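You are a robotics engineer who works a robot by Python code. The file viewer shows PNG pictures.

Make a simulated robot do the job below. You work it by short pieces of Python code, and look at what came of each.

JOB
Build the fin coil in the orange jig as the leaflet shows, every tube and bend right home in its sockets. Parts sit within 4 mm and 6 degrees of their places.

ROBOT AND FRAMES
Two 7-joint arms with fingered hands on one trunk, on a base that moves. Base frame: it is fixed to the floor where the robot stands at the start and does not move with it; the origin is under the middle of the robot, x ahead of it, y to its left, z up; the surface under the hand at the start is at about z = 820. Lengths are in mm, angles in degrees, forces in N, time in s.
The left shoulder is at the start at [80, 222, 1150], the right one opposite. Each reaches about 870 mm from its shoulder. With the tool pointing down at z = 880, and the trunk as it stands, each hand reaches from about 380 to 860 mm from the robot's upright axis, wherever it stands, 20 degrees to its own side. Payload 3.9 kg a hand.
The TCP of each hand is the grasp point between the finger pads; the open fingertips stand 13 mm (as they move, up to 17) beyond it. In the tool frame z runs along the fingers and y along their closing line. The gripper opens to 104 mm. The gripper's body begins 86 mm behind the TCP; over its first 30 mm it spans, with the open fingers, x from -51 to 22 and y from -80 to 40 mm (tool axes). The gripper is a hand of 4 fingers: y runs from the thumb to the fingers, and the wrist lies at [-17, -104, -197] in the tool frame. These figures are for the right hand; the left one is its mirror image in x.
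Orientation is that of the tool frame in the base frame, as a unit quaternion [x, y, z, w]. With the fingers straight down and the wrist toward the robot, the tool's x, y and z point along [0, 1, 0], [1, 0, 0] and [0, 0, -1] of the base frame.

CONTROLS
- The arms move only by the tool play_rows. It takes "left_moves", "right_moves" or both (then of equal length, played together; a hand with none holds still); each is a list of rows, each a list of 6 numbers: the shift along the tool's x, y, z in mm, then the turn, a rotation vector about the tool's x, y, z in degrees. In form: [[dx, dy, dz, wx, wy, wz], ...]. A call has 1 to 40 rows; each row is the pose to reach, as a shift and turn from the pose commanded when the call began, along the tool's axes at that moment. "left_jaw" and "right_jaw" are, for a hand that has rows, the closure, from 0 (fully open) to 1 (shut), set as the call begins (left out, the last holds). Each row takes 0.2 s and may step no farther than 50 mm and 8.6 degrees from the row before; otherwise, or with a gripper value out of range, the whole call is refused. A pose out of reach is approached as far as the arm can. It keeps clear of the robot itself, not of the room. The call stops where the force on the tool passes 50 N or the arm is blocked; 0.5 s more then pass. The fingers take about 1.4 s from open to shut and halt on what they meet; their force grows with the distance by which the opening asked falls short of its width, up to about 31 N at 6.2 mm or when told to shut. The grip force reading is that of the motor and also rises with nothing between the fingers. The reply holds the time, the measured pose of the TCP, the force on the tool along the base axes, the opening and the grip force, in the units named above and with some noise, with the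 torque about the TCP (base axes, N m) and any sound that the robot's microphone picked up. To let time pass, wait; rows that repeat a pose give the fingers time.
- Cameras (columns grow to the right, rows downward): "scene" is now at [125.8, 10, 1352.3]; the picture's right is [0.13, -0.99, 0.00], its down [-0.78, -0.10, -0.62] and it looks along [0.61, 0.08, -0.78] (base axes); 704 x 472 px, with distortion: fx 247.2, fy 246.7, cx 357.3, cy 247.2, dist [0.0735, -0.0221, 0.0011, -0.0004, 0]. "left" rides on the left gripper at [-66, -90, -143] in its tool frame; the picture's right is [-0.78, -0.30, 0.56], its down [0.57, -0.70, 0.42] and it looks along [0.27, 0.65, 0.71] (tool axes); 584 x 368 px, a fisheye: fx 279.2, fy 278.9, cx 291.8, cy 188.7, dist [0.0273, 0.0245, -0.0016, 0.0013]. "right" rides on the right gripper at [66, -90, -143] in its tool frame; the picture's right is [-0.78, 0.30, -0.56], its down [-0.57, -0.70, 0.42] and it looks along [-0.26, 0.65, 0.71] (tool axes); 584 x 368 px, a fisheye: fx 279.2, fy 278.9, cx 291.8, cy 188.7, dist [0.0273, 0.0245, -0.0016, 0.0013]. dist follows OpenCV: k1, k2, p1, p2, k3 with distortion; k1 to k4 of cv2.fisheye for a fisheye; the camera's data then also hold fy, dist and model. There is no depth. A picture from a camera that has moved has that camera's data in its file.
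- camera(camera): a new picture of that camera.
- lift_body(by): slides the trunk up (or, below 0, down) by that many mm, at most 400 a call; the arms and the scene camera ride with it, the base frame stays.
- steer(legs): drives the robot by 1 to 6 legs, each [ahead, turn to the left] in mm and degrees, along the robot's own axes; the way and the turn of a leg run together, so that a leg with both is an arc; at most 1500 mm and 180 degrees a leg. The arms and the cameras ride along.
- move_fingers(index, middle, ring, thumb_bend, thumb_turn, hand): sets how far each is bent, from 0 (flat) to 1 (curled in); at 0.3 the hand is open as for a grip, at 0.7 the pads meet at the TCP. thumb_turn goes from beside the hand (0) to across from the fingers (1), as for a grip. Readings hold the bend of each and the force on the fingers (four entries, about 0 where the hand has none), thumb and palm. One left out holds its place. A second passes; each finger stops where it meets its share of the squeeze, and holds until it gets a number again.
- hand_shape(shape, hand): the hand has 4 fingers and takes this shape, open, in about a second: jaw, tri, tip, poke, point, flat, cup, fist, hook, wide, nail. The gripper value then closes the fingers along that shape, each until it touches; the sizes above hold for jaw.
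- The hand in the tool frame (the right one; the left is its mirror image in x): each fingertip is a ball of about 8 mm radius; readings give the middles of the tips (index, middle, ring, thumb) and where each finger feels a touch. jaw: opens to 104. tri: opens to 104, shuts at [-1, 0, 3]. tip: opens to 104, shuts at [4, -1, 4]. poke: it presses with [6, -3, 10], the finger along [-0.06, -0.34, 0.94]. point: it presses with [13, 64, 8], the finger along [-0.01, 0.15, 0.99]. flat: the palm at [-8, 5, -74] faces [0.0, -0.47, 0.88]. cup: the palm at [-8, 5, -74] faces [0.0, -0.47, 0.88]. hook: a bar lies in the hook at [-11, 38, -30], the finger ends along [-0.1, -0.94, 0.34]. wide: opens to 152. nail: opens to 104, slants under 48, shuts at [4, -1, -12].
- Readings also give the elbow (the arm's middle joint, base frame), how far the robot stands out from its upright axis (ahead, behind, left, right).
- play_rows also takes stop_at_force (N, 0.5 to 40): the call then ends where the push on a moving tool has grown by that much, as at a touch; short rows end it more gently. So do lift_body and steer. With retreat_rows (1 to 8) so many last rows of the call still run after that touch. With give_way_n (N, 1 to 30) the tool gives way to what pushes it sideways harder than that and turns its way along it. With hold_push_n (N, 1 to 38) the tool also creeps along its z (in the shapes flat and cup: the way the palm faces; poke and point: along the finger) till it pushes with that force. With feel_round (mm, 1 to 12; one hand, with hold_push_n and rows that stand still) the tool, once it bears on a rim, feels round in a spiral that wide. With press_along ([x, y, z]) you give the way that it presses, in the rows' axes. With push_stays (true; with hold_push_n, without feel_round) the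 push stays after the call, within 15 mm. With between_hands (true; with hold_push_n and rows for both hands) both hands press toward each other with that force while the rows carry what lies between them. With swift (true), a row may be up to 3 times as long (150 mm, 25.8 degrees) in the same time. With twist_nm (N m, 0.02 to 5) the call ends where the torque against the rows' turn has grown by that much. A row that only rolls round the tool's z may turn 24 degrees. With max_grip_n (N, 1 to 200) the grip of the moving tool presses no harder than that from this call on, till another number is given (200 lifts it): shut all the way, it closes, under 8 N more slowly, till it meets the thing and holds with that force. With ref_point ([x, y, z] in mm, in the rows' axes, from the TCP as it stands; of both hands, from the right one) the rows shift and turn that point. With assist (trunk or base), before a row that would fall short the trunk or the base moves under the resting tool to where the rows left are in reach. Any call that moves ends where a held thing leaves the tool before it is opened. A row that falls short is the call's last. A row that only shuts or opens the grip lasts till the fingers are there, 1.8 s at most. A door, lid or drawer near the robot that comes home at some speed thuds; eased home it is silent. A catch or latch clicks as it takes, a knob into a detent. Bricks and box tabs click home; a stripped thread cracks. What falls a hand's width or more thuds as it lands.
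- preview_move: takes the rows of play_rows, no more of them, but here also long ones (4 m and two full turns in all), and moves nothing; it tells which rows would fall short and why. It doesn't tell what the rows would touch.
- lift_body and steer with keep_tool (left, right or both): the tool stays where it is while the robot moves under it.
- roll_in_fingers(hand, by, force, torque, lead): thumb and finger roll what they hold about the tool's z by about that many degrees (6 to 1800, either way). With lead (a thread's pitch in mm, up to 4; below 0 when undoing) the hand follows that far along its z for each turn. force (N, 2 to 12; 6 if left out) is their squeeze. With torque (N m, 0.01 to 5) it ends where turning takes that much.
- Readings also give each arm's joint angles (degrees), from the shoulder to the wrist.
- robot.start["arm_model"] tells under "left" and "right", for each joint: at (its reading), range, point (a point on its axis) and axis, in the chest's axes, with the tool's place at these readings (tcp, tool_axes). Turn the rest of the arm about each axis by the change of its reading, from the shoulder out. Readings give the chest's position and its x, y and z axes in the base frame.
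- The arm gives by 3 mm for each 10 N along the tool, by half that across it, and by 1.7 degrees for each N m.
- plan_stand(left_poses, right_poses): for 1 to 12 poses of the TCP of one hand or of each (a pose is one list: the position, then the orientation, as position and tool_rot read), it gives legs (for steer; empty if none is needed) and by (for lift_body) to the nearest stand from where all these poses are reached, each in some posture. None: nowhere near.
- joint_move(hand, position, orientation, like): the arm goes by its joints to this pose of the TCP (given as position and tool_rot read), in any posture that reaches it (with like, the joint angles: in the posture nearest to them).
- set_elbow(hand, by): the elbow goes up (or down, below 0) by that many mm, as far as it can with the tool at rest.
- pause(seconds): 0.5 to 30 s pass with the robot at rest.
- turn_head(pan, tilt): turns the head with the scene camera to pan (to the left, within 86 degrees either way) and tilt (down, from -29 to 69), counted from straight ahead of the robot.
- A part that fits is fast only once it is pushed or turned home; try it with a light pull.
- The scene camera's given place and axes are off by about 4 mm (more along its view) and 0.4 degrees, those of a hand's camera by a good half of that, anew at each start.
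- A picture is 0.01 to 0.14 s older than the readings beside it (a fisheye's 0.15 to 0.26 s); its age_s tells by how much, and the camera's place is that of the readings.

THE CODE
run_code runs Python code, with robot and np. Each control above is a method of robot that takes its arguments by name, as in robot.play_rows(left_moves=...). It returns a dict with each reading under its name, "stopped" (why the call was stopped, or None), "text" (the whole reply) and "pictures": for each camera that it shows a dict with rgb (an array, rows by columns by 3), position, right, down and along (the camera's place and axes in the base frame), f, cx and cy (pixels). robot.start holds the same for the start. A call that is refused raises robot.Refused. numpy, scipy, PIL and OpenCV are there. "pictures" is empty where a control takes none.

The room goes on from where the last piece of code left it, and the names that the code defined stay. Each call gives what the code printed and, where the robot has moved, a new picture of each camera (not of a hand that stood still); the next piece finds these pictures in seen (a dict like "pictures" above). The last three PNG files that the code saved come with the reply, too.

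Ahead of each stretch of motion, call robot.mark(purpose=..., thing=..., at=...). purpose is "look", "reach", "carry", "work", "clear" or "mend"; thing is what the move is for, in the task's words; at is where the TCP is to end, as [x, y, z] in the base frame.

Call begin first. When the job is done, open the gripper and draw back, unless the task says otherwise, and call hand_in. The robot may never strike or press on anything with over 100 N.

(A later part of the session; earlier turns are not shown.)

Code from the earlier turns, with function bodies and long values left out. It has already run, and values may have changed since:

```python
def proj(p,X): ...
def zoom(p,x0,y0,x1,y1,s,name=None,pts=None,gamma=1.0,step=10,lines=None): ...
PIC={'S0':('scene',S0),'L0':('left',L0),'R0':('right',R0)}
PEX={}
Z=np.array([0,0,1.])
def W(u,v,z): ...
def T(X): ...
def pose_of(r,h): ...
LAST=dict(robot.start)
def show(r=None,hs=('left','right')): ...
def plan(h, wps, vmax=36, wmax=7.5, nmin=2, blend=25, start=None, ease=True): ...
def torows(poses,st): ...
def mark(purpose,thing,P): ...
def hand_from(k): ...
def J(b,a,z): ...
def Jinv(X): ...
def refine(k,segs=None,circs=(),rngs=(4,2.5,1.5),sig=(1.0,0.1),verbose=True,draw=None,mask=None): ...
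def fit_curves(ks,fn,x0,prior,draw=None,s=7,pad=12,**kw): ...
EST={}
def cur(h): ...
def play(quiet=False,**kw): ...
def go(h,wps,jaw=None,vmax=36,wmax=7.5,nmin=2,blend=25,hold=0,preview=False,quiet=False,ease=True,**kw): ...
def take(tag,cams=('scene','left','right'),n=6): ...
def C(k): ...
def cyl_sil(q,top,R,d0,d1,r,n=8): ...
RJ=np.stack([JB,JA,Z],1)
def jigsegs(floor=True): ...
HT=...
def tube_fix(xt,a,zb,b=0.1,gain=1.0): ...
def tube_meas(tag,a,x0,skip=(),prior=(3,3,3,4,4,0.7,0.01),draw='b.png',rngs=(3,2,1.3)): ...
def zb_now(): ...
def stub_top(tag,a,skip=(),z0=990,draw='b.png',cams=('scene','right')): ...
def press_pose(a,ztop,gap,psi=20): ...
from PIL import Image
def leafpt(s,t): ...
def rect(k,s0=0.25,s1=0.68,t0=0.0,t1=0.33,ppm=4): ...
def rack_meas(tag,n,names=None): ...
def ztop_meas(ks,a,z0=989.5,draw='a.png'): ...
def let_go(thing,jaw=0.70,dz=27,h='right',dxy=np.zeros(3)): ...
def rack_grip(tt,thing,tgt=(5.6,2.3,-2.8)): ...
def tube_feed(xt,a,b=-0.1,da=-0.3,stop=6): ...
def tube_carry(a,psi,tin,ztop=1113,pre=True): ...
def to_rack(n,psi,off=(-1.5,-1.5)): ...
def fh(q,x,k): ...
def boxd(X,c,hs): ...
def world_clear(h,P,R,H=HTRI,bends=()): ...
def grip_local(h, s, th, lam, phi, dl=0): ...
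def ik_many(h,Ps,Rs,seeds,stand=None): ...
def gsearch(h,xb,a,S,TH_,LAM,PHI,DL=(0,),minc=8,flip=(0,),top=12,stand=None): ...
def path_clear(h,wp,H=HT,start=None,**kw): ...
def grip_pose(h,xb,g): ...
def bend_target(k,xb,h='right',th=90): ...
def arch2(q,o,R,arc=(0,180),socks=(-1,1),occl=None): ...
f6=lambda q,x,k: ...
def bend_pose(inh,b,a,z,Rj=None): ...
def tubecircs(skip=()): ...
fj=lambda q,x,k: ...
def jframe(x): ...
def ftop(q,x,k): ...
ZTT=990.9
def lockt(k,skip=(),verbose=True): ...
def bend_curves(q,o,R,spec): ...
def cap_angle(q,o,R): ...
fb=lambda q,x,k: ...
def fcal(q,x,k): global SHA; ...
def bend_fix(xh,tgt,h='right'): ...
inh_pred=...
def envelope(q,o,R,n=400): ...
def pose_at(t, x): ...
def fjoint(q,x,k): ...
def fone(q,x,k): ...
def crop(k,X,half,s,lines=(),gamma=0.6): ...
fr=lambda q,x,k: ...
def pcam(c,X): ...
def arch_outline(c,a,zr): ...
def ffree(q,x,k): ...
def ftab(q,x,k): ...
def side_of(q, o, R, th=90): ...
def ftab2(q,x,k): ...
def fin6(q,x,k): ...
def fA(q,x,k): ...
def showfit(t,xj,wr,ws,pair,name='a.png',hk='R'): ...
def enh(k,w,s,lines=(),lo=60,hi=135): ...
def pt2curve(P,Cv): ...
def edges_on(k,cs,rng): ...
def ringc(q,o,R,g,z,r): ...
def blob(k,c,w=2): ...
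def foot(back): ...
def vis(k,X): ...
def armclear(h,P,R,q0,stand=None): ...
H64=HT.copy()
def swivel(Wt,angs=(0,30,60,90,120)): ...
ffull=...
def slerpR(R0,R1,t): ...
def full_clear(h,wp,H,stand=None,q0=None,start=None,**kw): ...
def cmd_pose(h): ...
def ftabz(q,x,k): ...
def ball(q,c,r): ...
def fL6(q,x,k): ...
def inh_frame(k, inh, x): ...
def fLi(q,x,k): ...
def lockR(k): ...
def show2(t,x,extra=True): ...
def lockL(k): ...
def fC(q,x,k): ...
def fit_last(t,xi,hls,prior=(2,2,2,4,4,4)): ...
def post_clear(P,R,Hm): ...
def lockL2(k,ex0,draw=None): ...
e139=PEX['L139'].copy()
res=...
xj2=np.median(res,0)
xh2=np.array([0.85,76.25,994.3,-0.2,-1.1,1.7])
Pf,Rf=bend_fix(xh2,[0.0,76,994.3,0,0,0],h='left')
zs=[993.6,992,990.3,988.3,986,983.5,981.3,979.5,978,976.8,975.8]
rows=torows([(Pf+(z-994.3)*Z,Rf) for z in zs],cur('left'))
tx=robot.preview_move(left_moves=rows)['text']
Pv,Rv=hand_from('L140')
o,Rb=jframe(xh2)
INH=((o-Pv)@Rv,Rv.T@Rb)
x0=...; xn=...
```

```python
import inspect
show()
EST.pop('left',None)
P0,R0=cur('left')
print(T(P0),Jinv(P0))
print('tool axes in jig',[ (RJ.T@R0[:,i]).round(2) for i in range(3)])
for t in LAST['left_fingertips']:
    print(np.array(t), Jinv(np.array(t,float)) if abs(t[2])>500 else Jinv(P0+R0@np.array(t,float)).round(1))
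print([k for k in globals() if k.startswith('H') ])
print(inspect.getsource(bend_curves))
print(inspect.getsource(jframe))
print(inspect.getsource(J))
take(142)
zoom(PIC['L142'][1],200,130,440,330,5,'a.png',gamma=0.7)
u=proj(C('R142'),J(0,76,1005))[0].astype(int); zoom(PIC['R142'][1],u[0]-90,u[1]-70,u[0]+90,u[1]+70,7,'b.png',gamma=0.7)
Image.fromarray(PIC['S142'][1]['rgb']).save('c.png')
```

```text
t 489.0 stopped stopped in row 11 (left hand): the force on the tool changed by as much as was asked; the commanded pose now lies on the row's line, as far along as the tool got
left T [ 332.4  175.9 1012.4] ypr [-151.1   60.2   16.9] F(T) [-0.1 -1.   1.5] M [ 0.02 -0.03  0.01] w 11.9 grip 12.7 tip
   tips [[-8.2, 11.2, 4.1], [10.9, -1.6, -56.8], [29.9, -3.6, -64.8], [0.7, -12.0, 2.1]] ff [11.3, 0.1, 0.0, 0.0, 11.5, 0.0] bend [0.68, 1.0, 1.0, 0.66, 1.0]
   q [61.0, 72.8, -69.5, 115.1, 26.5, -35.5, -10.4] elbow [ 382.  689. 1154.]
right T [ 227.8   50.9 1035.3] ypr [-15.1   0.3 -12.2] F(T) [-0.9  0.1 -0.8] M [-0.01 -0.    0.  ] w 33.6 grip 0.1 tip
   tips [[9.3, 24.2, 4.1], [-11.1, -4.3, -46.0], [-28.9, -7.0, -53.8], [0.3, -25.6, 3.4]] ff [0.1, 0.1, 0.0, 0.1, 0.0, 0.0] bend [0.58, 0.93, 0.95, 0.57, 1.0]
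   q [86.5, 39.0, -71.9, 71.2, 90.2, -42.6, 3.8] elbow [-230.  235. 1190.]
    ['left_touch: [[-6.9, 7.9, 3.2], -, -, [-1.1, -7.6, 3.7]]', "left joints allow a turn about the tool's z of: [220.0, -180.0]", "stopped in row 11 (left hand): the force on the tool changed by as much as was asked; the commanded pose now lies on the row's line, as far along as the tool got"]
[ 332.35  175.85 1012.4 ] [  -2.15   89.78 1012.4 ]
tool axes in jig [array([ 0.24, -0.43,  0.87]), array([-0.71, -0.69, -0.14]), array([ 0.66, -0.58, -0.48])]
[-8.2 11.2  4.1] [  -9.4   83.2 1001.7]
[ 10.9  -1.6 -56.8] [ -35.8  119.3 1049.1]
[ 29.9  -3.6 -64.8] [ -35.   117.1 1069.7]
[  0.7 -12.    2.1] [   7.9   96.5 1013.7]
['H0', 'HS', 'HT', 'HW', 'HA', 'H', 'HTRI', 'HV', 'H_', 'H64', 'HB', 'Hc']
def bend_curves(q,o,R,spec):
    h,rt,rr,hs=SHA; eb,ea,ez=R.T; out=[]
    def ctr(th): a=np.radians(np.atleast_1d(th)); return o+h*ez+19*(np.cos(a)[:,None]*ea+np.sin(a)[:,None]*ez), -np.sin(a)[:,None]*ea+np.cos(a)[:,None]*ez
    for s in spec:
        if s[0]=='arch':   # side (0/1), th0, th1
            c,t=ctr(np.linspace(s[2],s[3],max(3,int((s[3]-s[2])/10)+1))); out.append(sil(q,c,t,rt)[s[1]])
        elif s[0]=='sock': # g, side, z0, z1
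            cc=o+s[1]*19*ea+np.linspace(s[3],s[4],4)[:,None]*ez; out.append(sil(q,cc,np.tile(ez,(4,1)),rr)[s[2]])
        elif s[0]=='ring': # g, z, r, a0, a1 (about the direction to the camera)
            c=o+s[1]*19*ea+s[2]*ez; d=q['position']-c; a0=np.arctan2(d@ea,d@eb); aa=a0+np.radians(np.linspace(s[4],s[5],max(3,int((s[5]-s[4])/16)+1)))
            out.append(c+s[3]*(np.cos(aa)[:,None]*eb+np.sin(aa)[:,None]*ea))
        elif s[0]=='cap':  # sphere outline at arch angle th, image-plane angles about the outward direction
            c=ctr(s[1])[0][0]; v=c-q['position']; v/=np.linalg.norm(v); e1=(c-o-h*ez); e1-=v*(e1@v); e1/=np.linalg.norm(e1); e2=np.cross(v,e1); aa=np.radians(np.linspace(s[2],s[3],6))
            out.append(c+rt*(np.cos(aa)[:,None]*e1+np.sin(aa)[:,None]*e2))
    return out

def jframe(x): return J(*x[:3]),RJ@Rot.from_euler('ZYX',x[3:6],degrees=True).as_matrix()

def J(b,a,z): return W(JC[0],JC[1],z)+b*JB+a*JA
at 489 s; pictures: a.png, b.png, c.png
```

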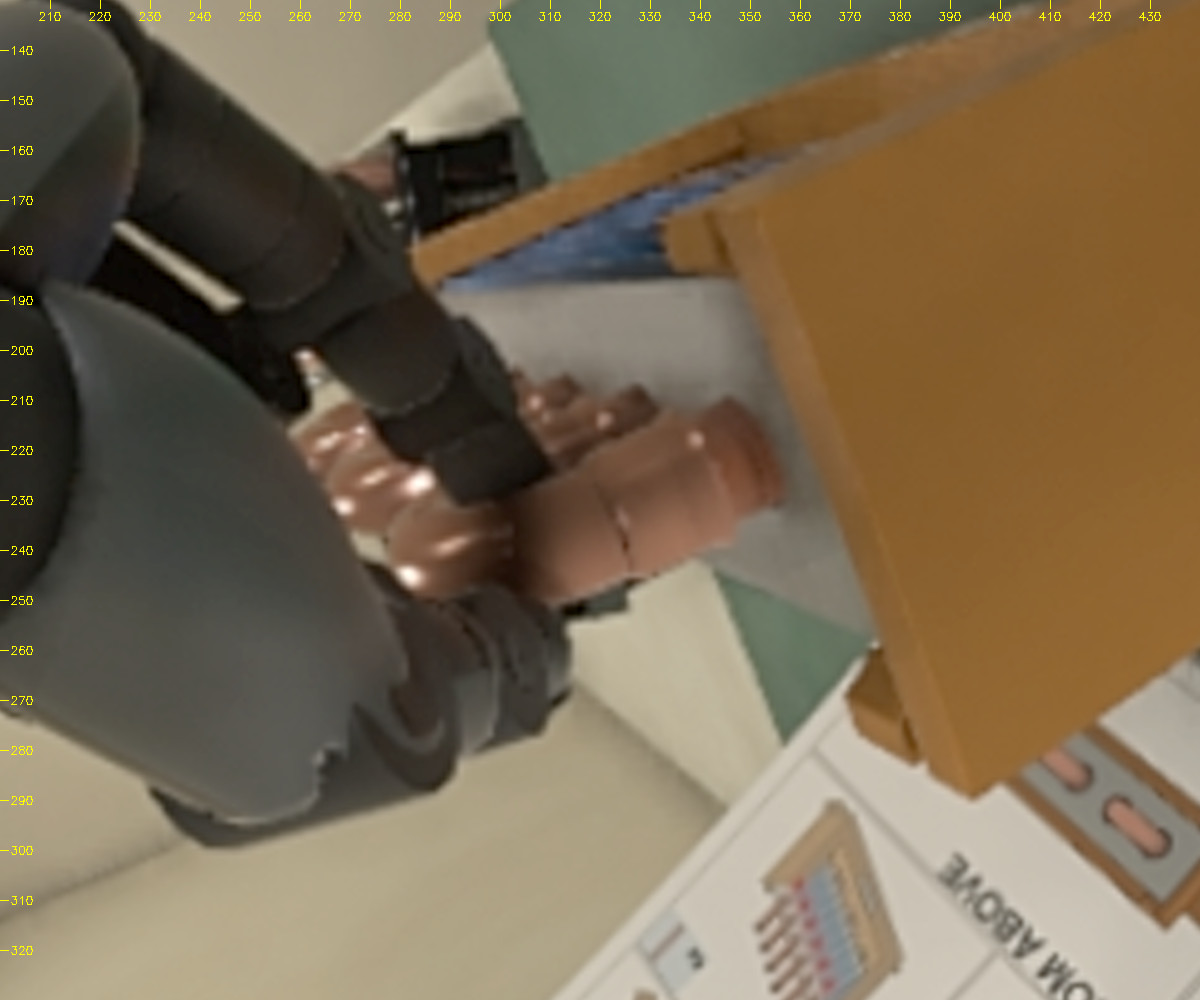

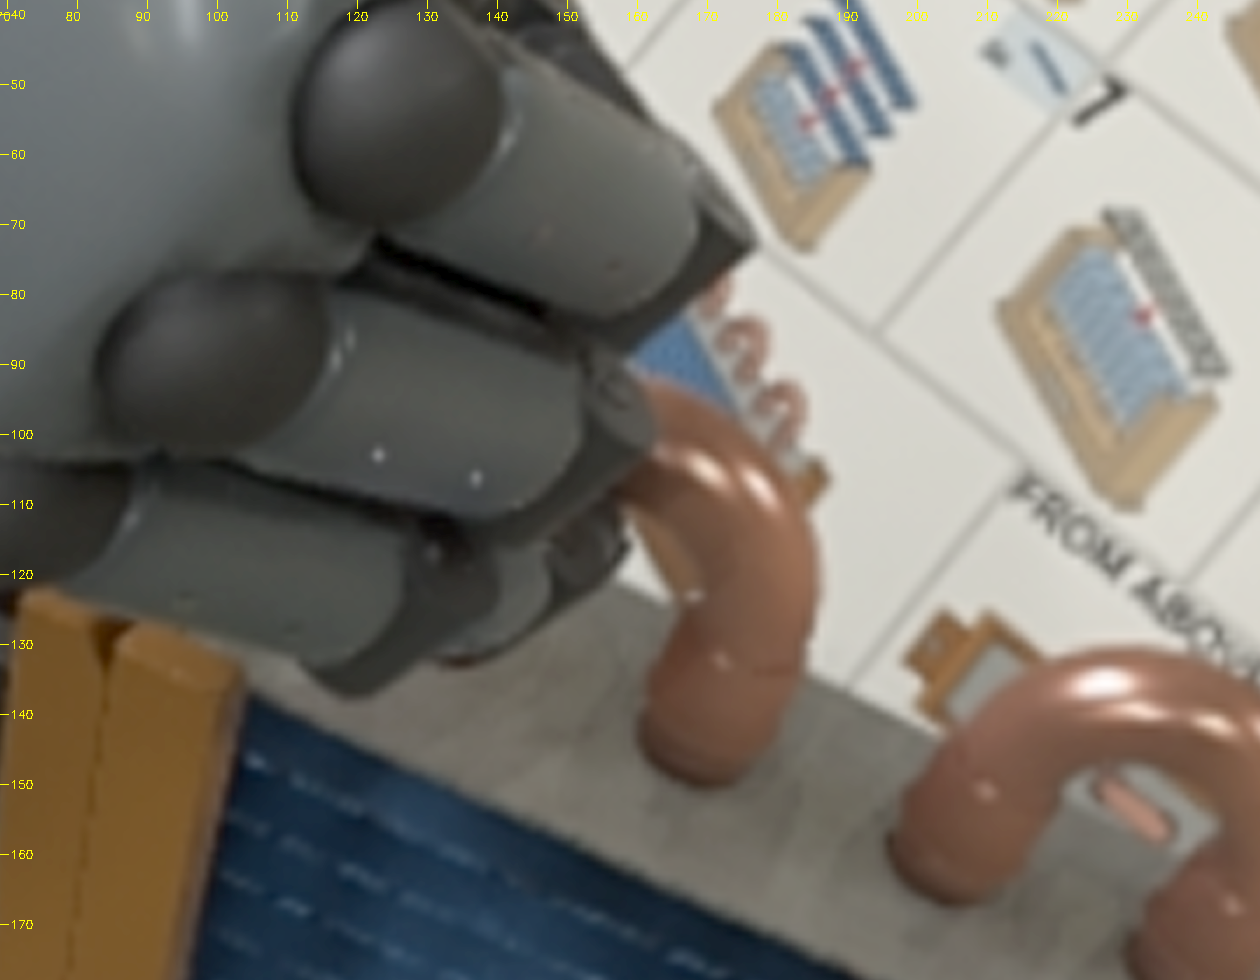

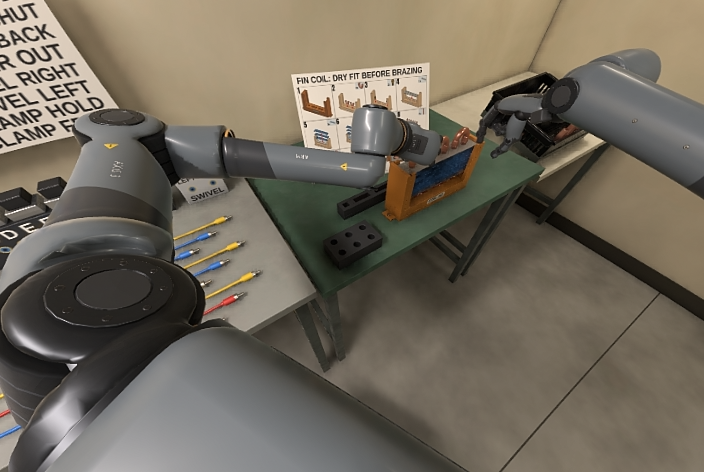

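```python
P0,R0=cur('left')
zt=R0[:,2]
Pa=P0-45*zt+6*Z
for Pe in (J(-45,190,1095),J(-20,200,1090),J(-55,170,1085)):
    poses,st=plan('left',[(Pa,R0),(Pe,R0)],vmax=30,blend=25)
    poses=[(P0,R0),(P0,R0),(P0-1.5*zt,R0),(P0-6*zt+0.5*Z,R0)]+poses
    rows=torows(poses,st); rows+=[rows[-1]]*2
    r=robot.preview_move(left_moves=rows); print(T(Pe),len(rows),r['text'])
    for p,R in poses:
        o=world_clear('left',p,R,H64); print(Jinv(p).round(1),{k:round(float(v),1) for k,v in o.items()})
print(H64.shape, HT.shape)
```

```text
[ 289.98  276.28 1095.  ] 12 every row is in reach
left fingertips at the last pose, as now bent (base frame): [[344.0, 185.0, 1084.0], [329.0, 227.0, 1131.0], [329.0, 225.0, 1152.0], [364.0, 193.0, 1096.0]]
[  -2.2   89.8 1012.4] {'jig': 6.9, 'leaf': 235.1, 'table': 172.2, 'wall': 507.4, 'rack': 153.3, 'box': 432.0}
[  -2.2   89.8 1012.4] {'jig': 6.9, 'leaf': 235.1, 'table': 172.2, 'wall': 507.4, 'rack': 153.3, 'box': 432.0}
[  -3.1   90.6 1013.1] {'jig': 8.1, 'leaf': 236.5, 'table': 172.9, 'wall': 508.4, 'rack': 154.0, 'box': 432.5}
[  -6.1   93.3 1015.8] {'jig': 12.1, 'leaf': 241.0, 'table': 175.5, 'wall': 511.3, 'rack': 156.6, 'box': 434.0}
[ -11.6   98.2 1021.1] {'jig': 19.8, 'leaf': 249.6, 'table': 180.9, 'wall': 516.8, 'rack': 162.0, 'box': 437.0}
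[ -27.7  116.4 1038.8] {'jig': 42.4, 'leaf': 277.0, 'table': 198.5, 'wall': 532.8, 'rack': 179.6, 'box': 445.2}
[ -35.9  138.8 1056.8] {'jig': 61.7, 'leaf': 299.3, 'table': 216.5, 'wall': 540.9, 'rack': 197.6, 'box': 446.6}
[ -40.2  163.2 1075. ] {'jig': 80.8, 'leaf': 319.2, 'table': 234.7, 'wall': 545.1, 'rack': 213.7, 'box': 445.8}
[ -43.5  181.5 1088.6] {'jig': 97.8, 'leaf': 334.2, 'table': 248.4, 'wall': 548.3, 'rack': 219.9, 'box': 446.5}
[ -45.  190. 1095.] {'jig': 106.5, 'leaf': 341.1, 'table': 254.8, 'wall': 549.8, 'rack': 223.5, 'box': 447.2}
[ 315.02  286.16 1090.  ] 13 every row is in reach
left fingertips at the last pose, as now bent (base frame): [[371.0, 188.0, 1079.0], [356.0, 230.0, 1126.0], [356.0, 228.0, 1147.0], [391.0, 196.0, 1091.0]]
[  -2.2   89.8 1012.4] {'jig': 6.9, 'leaf': 235.1, 'table': 172.2, 'wall': 507.4, 'rack': 153.3, 'box': 432.0}
[  -2.2   89.8 1012.4] {'jig': 6.9, 'leaf': 235.1, 'table': 172.2, 'wall': 507.4, 'rack': 153.3, 'box': 432.0}
[  -3.1   90.6 1013.1] {'jig': 8.1, 'leaf': 236.5, 'table': 172.9, 'wall': 508.4, 'rack': 154.0, 'box': 432.5}
[  -6.1   93.3 1015.8] {'jig': 12.1, 'leaf': 241.0, 'table': 175.5, 'wall': 511.3, 'rack': 156.6, 'box': 434.0}
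[ -10.2   96.9 1019.9] {'jig': 17.9, 'leaf': 247.5, 'table': 179.6, 'wall': 515.4, 'rack': 160.7, 'box': 436.2}
[ -23.9  112.2 1034.6] {'jig': 37.7, 'leaf': 270.6, 'table': 194.3, 'wall': 529.1, 'rack': 175.4, 'box': 443.1}
[ -29.   131.1 1048.6] {'jig': 52.3, 'leaf': 287.3, 'table': 208.3, 'wall': 534.0, 'rack': 189.4, 'box': 441.9}
[ -26.6  153.1 1062. ] {'jig': 65.3, 'leaf': 298.7, 'table': 221.7, 'wall': 531.5, 'rack': 202.8, 'box': 434.0}
[ -23.4  175.4 1075.3] {'jig': 80.7, 'leaf': 309.5, 'table': 235.1, 'wall': 528.3, 'rack': 209.4, 'box': 426.6}
[ -21.1  192.2 1085.3] {'jig': 95.2, 'leaf': 317.5, 'table': 245.1, 'wall': 525.9, 'rack': 213.6, 'box': 422.0}
[ -20.  200. 1090.] {'jig': 102.5, 'leaf': 321.3, 'table': 249.8, 'wall': 524.7, 'rack': 216.1, 'box': 420.2}
[ 279.88  256.33 1085.  ] 12 every row is in reach
left fingertips at the last pose, as now bent (base frame): [[329.0, 169.0, 1074.0], [314.0, 211.0, 1121.0], [314.0, 209.0, 1142.0], [349.0, 177.0, 1086.0]]
[  -2.2   89.8 1012.4] {'jig': 6.9, 'leaf': 235.1, 'table': 172.2, 'wall': 507.4, 'rack': 153.3, 'box': 432.0}
[  -2.2   89.8 1012.4] {'jig': 6.9, 'leaf': 235.1, 'table': 172.2, 'wall': 507.4, 'rack': 153.3, 'box': 432.0}
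[  -3.1   90.6 1013.1] {'jig': 8.1, 'leaf': 236.5, 'table': 172.9, 'wall': 508.4, 'rack': 154.0, 'box': 432.5}
[  -6.1   93.3 1015.8] {'jig': 12.1, 'leaf': 241.0, 'table': 175.5, 'wall': 511.3, 'rack': 156.6, 'box': 434.0}
[ -10.3   97.  1020. ] {'jig': 18.0, 'leaf': 247.7, 'table': 179.7, 'wall': 515.6, 'rack': 160.8, 'box': 436.3}
[ -25.6  112.1 1035.2] {'jig': 38.6, 'leaf': 272.3, 'table': 195.0, 'wall': 530.8, 'rack': 176.1, 'box': 444.7}
[ -37.3  129.5 1051. ] {'jig': 56.5, 'leaf': 294.8, 'table': 210.8, 'wall': 542.4, 'rack': 191.8, 'box': 450.4}
[ -45.8  148.7 1067.2] {'jig': 74.5, 'leaf': 315.6, 'table': 226.9, 'wall': 550.8, 'rack': 208.1, 'box': 454.1}
[ -52.1  163.2 1079.3] {'jig': 88.4, 'leaf': 331.1, 'table': 239.1, 'wall': 557.0, 'rack': 217.6, 'box': 457.6}
[ -55.  170. 1085.] {'jig': 95.4, 'leaf': 338.3, 'table': 244.8, 'wall': 559.9, 'rack': 220.3, 'box': 459.6}
(27, 4) (27, 4)
at 489 s; pictures: scene
```

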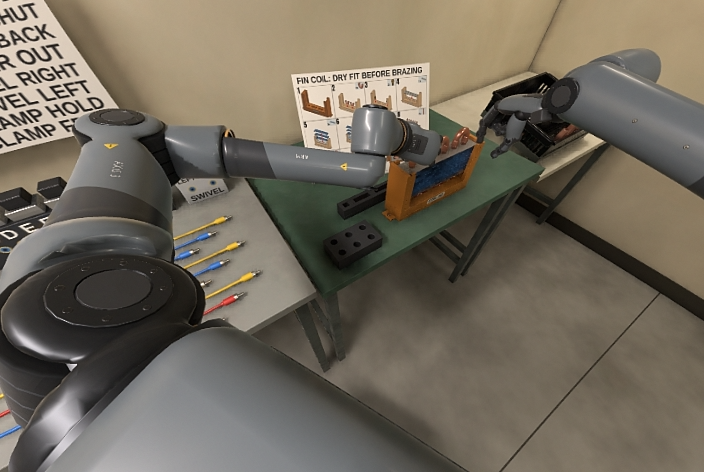

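```python
P0,R0=cur('left'); zt=R0[:,2]
Pa=P0-45*zt+6*Z; Pe=J(-45,190,1095)
poses,st=plan('left',[(Pa,R0),(Pe,R0)],vmax=30,blend=25)
poses=[(P0,R0),(P0,R0),(P0-1.5*zt,R0),(P0-6*zt+0.5*Z,R0)]+poses
rows=torows(poses,st); rows+=[rows[-1]]*1
mark('clear','third top bend',Pe)
r=play(left_moves=rows,left_jaw=0.63)
take(143)
u=proj(C('R143'),J(0,0,990))[0].astype(int); print(u)
zoom(PIC['R143'][1],u[0]-150,u[1]-110,u[0]+170,u[1]+130,4,'a.png',gamma=0.7)
u=proj(C('L143'),J(0,40,970))[0].astype(int); print(u)
zoom(PIC['L143'][1],u[0]-100,u[1]-80,u[0]+100,u[1]+80,6,'b.png',gamma=0.7)
```

```text
t 492.7 stopped None
left T [ 289.1  276.7 1093.2] ypr [-151.3   60.2   17.1] F(T) [-0.4  0.2  0.1] M [-0.02 -0.01  0.01] w 40.5 grip 0.1 tip
   tips [[-8.9, 26.6, 4.0], [11.5, -3.9, -45.6], [30.7, -6.5, -53.0], [-0.1, -27.9, 2.2]] ff [0.1, 0.0, 0.1, 0.1, 0.0, 0.0] bend [0.56, 0.93, 0.95, 0.53, 1.0]
   q [62.8, 94.8, -62.1, 140.6, 37.1, -40.8, -7.2] elbow [ 375.  779. 1222.]
    ["left joints allow a turn about the tool's z of: [220.0, -200.0]"]
[227 156]
[367 212]
at 493 s; pictures: scene, left, a.png, b.png
```

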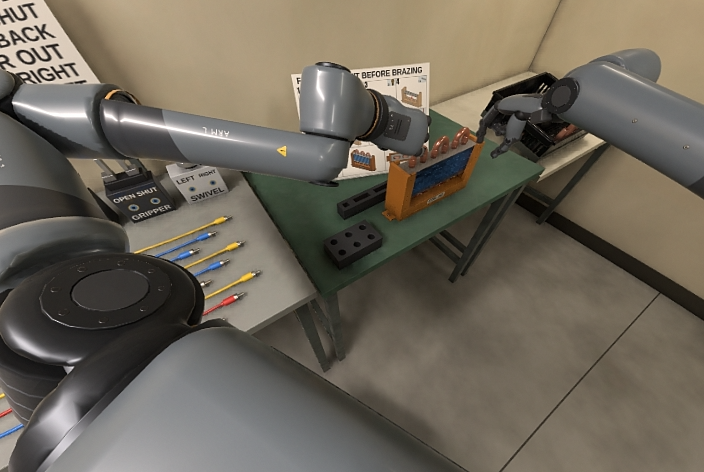

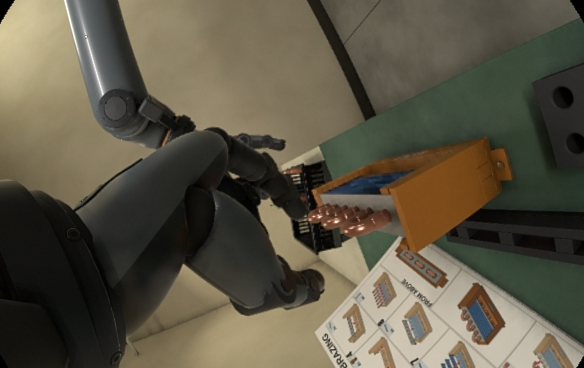

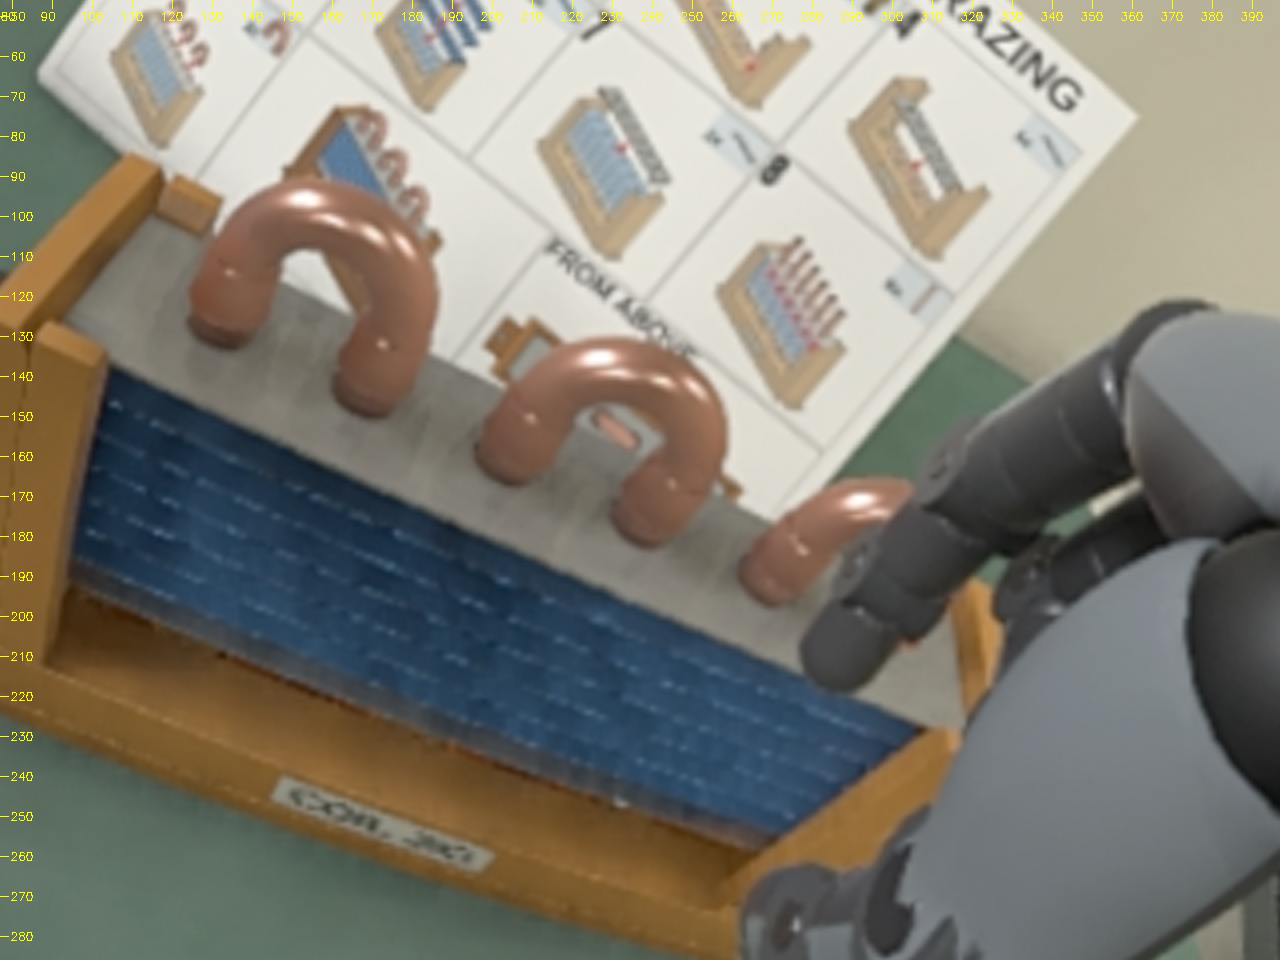

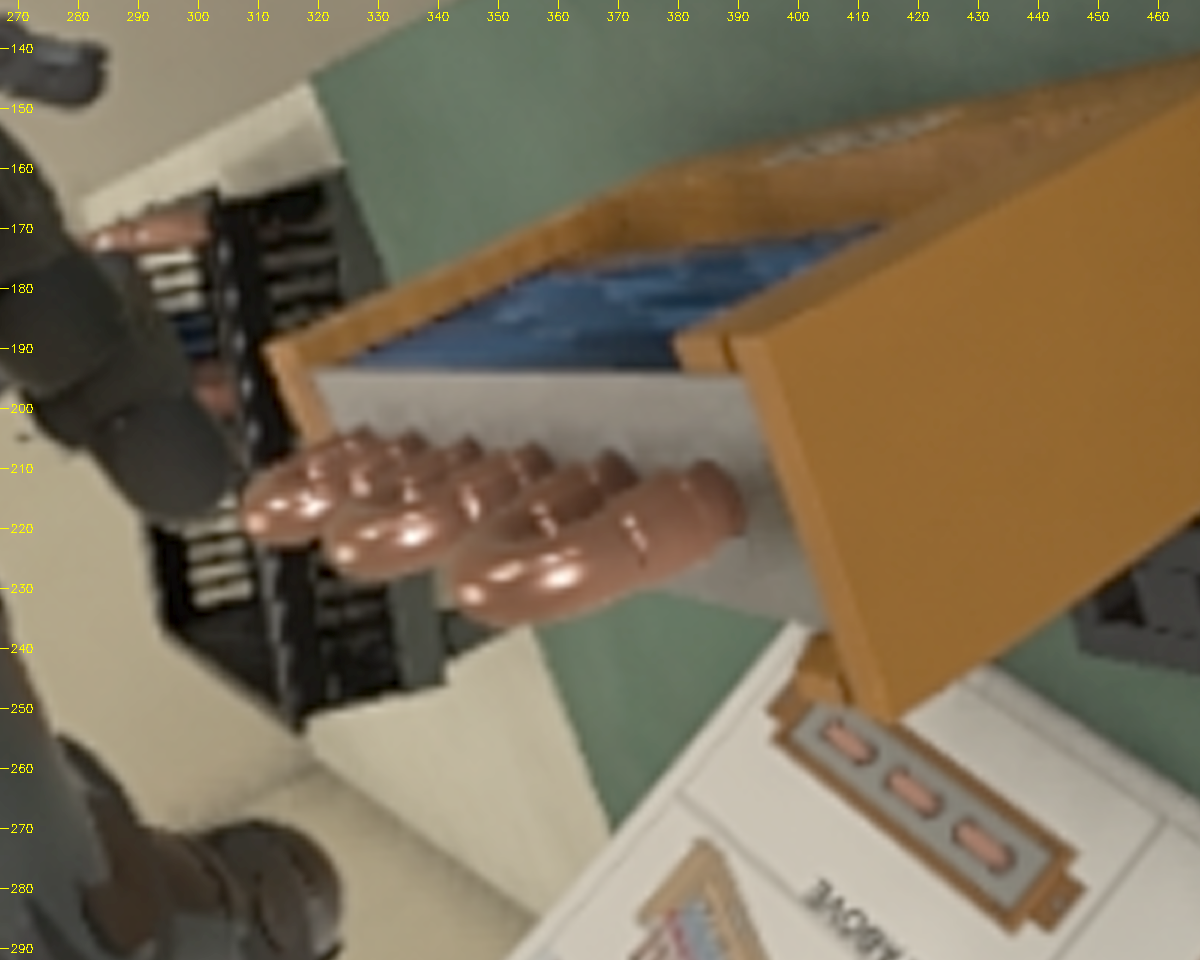

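```python
k='R143'; lockR(k); print('PEX',np.round(PEX[k],2))
L=[]
for a in (76,0):
    x,sd=fit_curves([k],ffull,[0.1,a,978,0,0,0],[0.3,0.5,5,0.5,3,3])
    print(a,np.round(x,2),np.round(sd,2))
    L+=envelope(C(k),*jframe([0.1,a,978.3,0,0,0]))
L+=envelope(C(k),*jframe([0.1,-76,978.3,0,0,0]))
zoom(PIC[k][1],110,80,330,225,6,'a.png',gamma=0.7,lines=L)
zoom(PIC[k][1],115,85,270,190,9,'b.png',gamma=0.7)
k='L143'
```

```text
R143 ex [-1.54  0.55 -1.29 -0.03 -0.04  0.03] inl 76 / 90 med 0.15
PEX [-1.54  0.55 -1.29 -0.03 -0.04  0.03]
76 [  0.09  75.79 977.87   0.19   1.28  -0.3 ] [0.29 0.19 0.45 0.46 1.3  0.71]
0 [  0.08  -0.48 977.69   0.23   0.79   0.91] [0.29 0.28 0.7  0.47 1.95 1.52]
at 493 s; pictures: a.png, b.png
```

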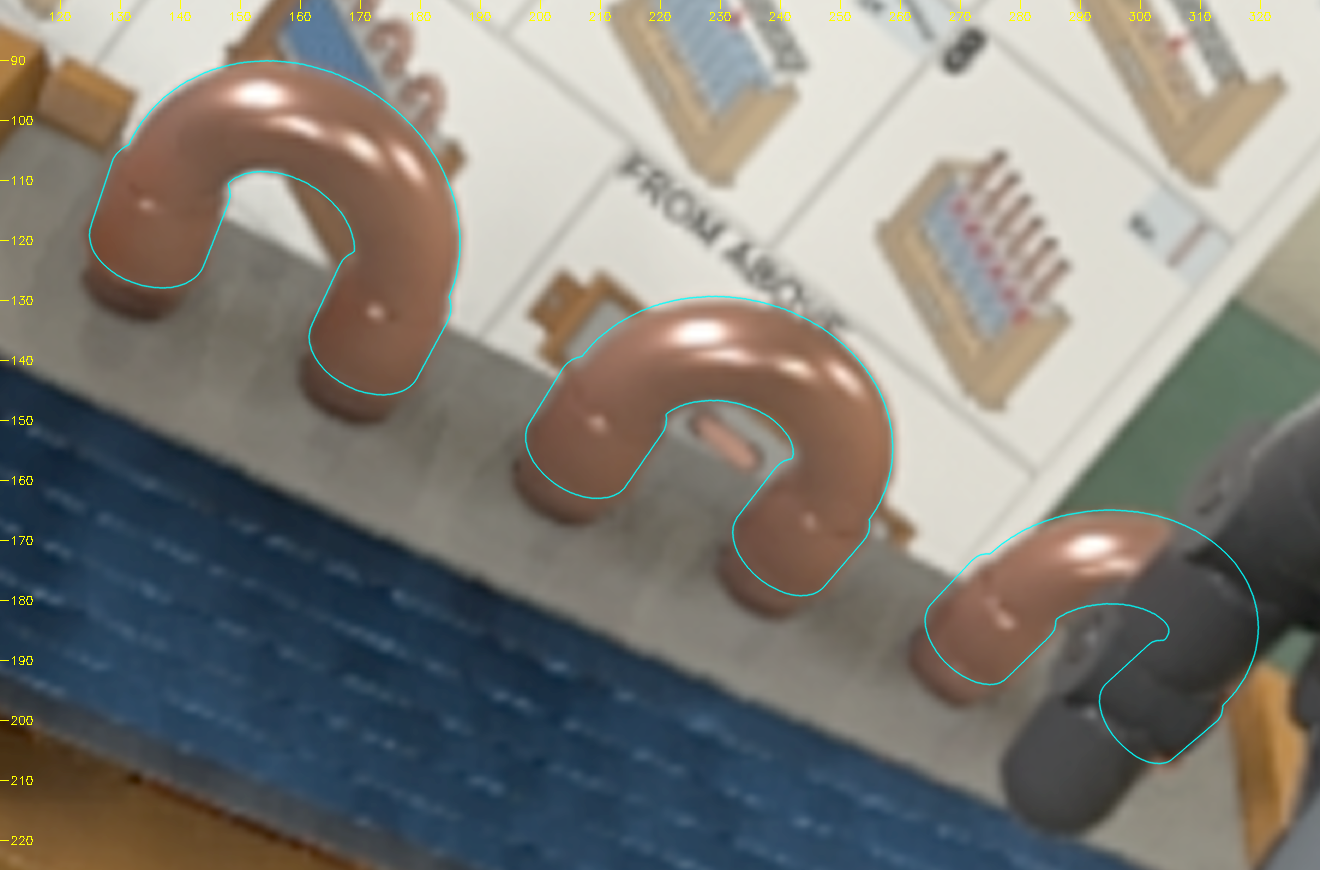

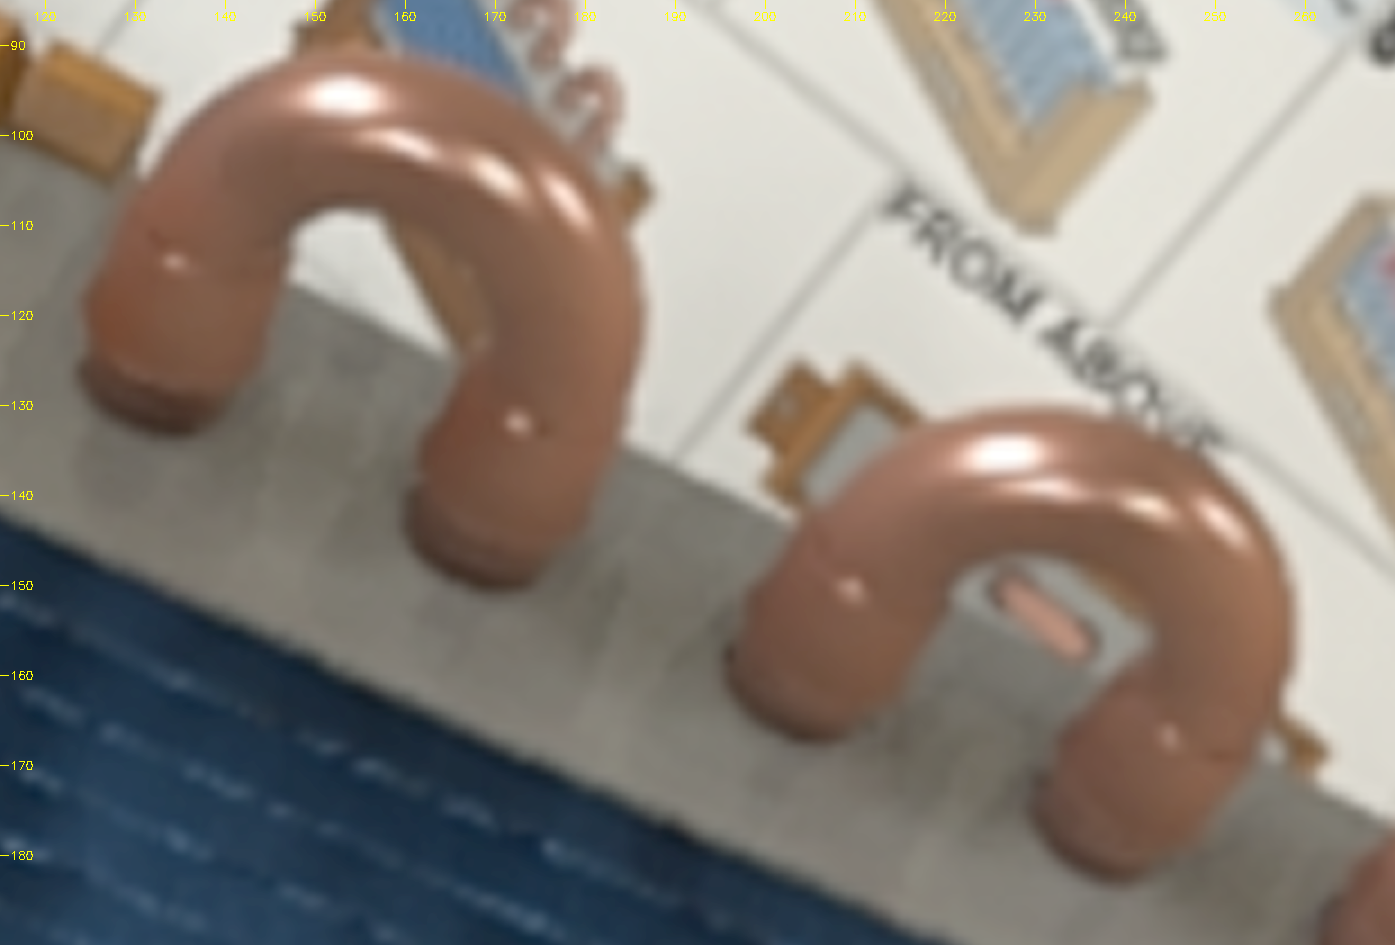

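```python
EST.pop('right',None)
P0,R0=cur('right')
for Pe in (W(160,60,1080),W(165,90,1075),W(150,70,1070)):
    r=go('right',[(Pe,R0)],vmax=30,hold=1,preview=True)
    print(T(Pe),{k:round(float(v),1) for k,v in world_clear('right',Pe,R0,H64).items()})
print({k:round(float(v),1) for k,v in world_clear('right',P0,R0,H64).items()})
zoom(PIC['S143'][1],290,60,600,300,4,'a.png',gamma=0.8)
```

```text
5 every row is in reach
right fingertips at the last pose, as now bent (base frame): [[195.0, 11.0, 1081.0], [152.0, 13.0, 1124.0], [138.0, -1.0, 1131.0], [149.0, 28.0, 1071.0]]
[ 160.   60. 1080.] {'jig': 145.8, 'leaf': 363.9, 'table': 244.1, 'wall': 669.4, 'rack': 307.7, 'box': 720.7}
6 every row is in reach
right fingertips at the last pose, as now bent (base frame): [[208.0, 38.0, 1076.0], [165.0, 40.0, 1119.0], [151.0, 26.0, 1126.0], [162.0, 55.0, 1066.0]]
[ 165.   90. 1075.] {'jig': 138.9, 'leaf': 366.6, 'table': 239.1, 'wall': 664.4, 'rack': 295.9, 'box': 694.8}
6 every row is in reach
right fingertips at the last pose, as now bent (base frame): [[188.0, 23.0, 1071.0], [145.0, 25.0, 1114.0], [131.0, 11.0, 1121.0], [142.0, 40.0, 1061.0]]
[ 150.   70. 1070.] {'jig': 147.0, 'leaf': 370.2, 'table': 234.1, 'wall': 679.4, 'rack': 305.4, 'box': 718.5}
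{'jig': 66.8, 'leaf': 283.7, 'table': 199.3, 'wall': 601.5, 'rack': 234.8, 'box': 678.6}
at 493 s; pictures: scene, a.png
```

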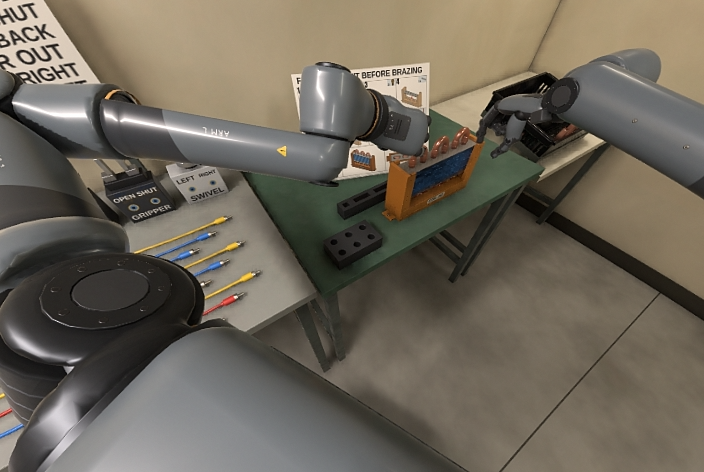

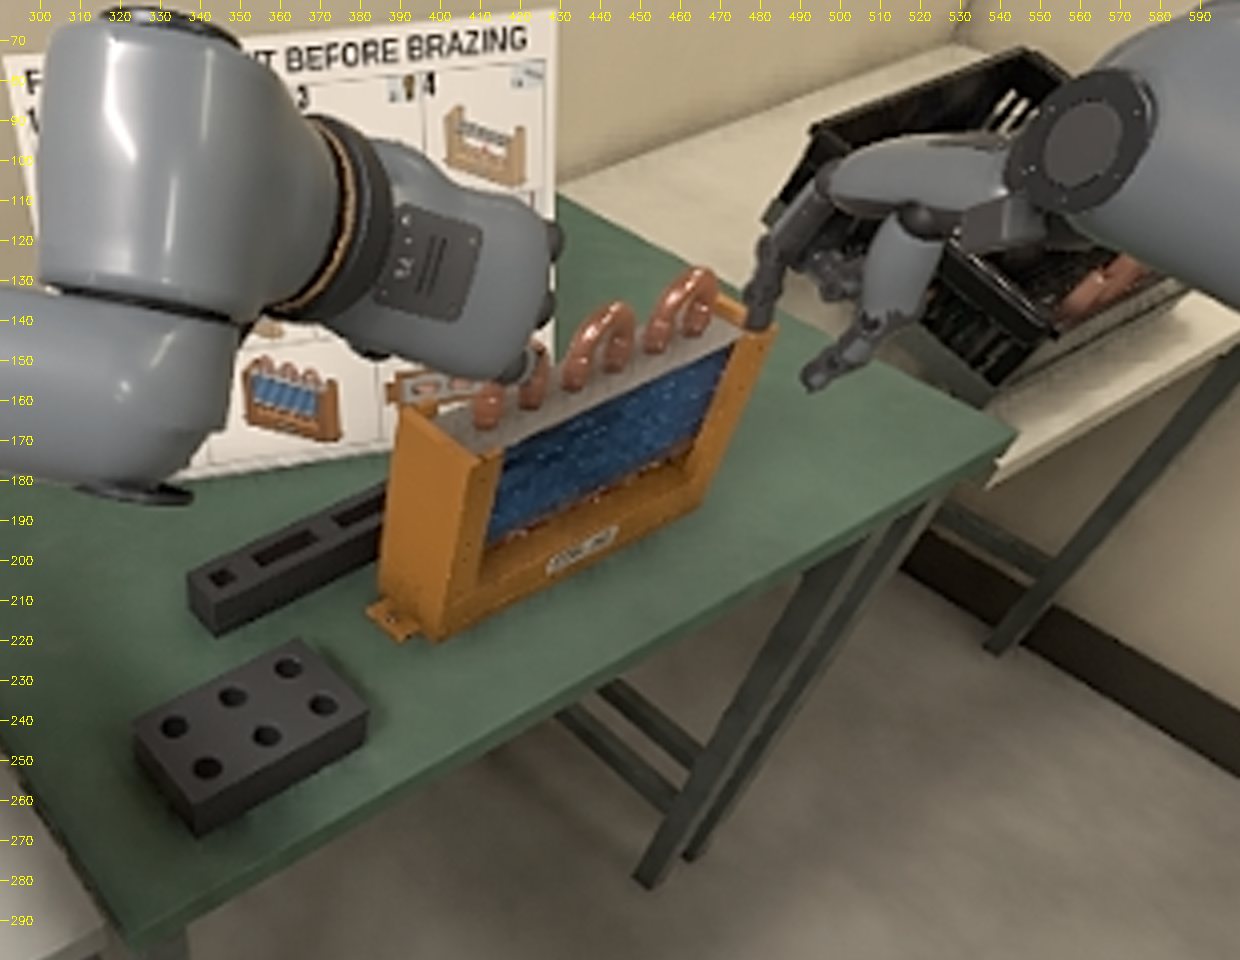

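```python
P0,R0=cur('right'); Pe=W(160,60,1080)
mark('clear','fin coil',Pe)
r=go('right',[(Pe,R0)],jaw=0.4,vmax=30,hold=1)
take(144)
k='R144'; lockR(k)
L=[]
for a in (76,0,-76):
    try:
        x,sd=fit_curves([k],ffull,[0.1,a,978,0,0,0],[0.3,0.5,5,0.5,3,3]); print(a,np.round(x,2),np.round(sd,2))
    except Exception as e: print(a,e)
    L+=envelope(C(k),*jframe([0.1,a,978.3,0,0,0]))
u=proj(C(k),J(0,0,960))[0].astype(int); print(u)
zoom(PIC[k][1],u[0]-110,u[1]-80,u[0]+110,u[1]+90,6,'a.png',gamma=0.7)
zoom(PIC[k][1],u[0]-80,u[1]-70,u[0]+90,u[1]+40,8,'b.png',gamma=0.7,lines=L)
```

```text
t 494.0 stopped None
right T [ 160.1   60.1 1079. ] ypr [-15.    0.4 -12.3] F(T) [-0.2  0.1  0.7] M [ 0.01 -0.01  0.02] w 62.5 grip 0.1 tip
   tips [[9.6, 38.6, 3.8], [-11.1, -4.3, -46.0], [-28.9, -7.0, -53.8], [-0.5, -39.9, 3.3]] ff [0.0, 0.0, 0.0, 0.0, 0.0, 0.0] bend [0.47, 0.93, 0.95, 0.46, 1.0]
   q [85.4, 53.9, -68.3, 87.8, 91.3, -46.2, 7.1] elbow [-305.  226. 1206.]
    ["right joints allow a turn about the tool's z of: [140.0, -60.0]"]
R144 ex [-0.38  0.16 -0.74 -0.03 -0.03 -0.01] inl 67 / 87 med 0.2
76 [  0.1   75.89 977.91   0.05   0.66   0.34] [0.3  0.25 0.62 0.48 1.72 1.12]
0 [  0.06  -0.18 976.54   0.07   1.99   0.72] [0.3  0.27 0.74 0.48 2.09 1.39]
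-76 [  0.01 -76.42 977.95  -0.1    1.23   1.4 ] [0.29 0.34 0.77 0.49 1.92 1.65]
[214 162]
at 494 s; pictures: scene, right, a.png, b.png
```

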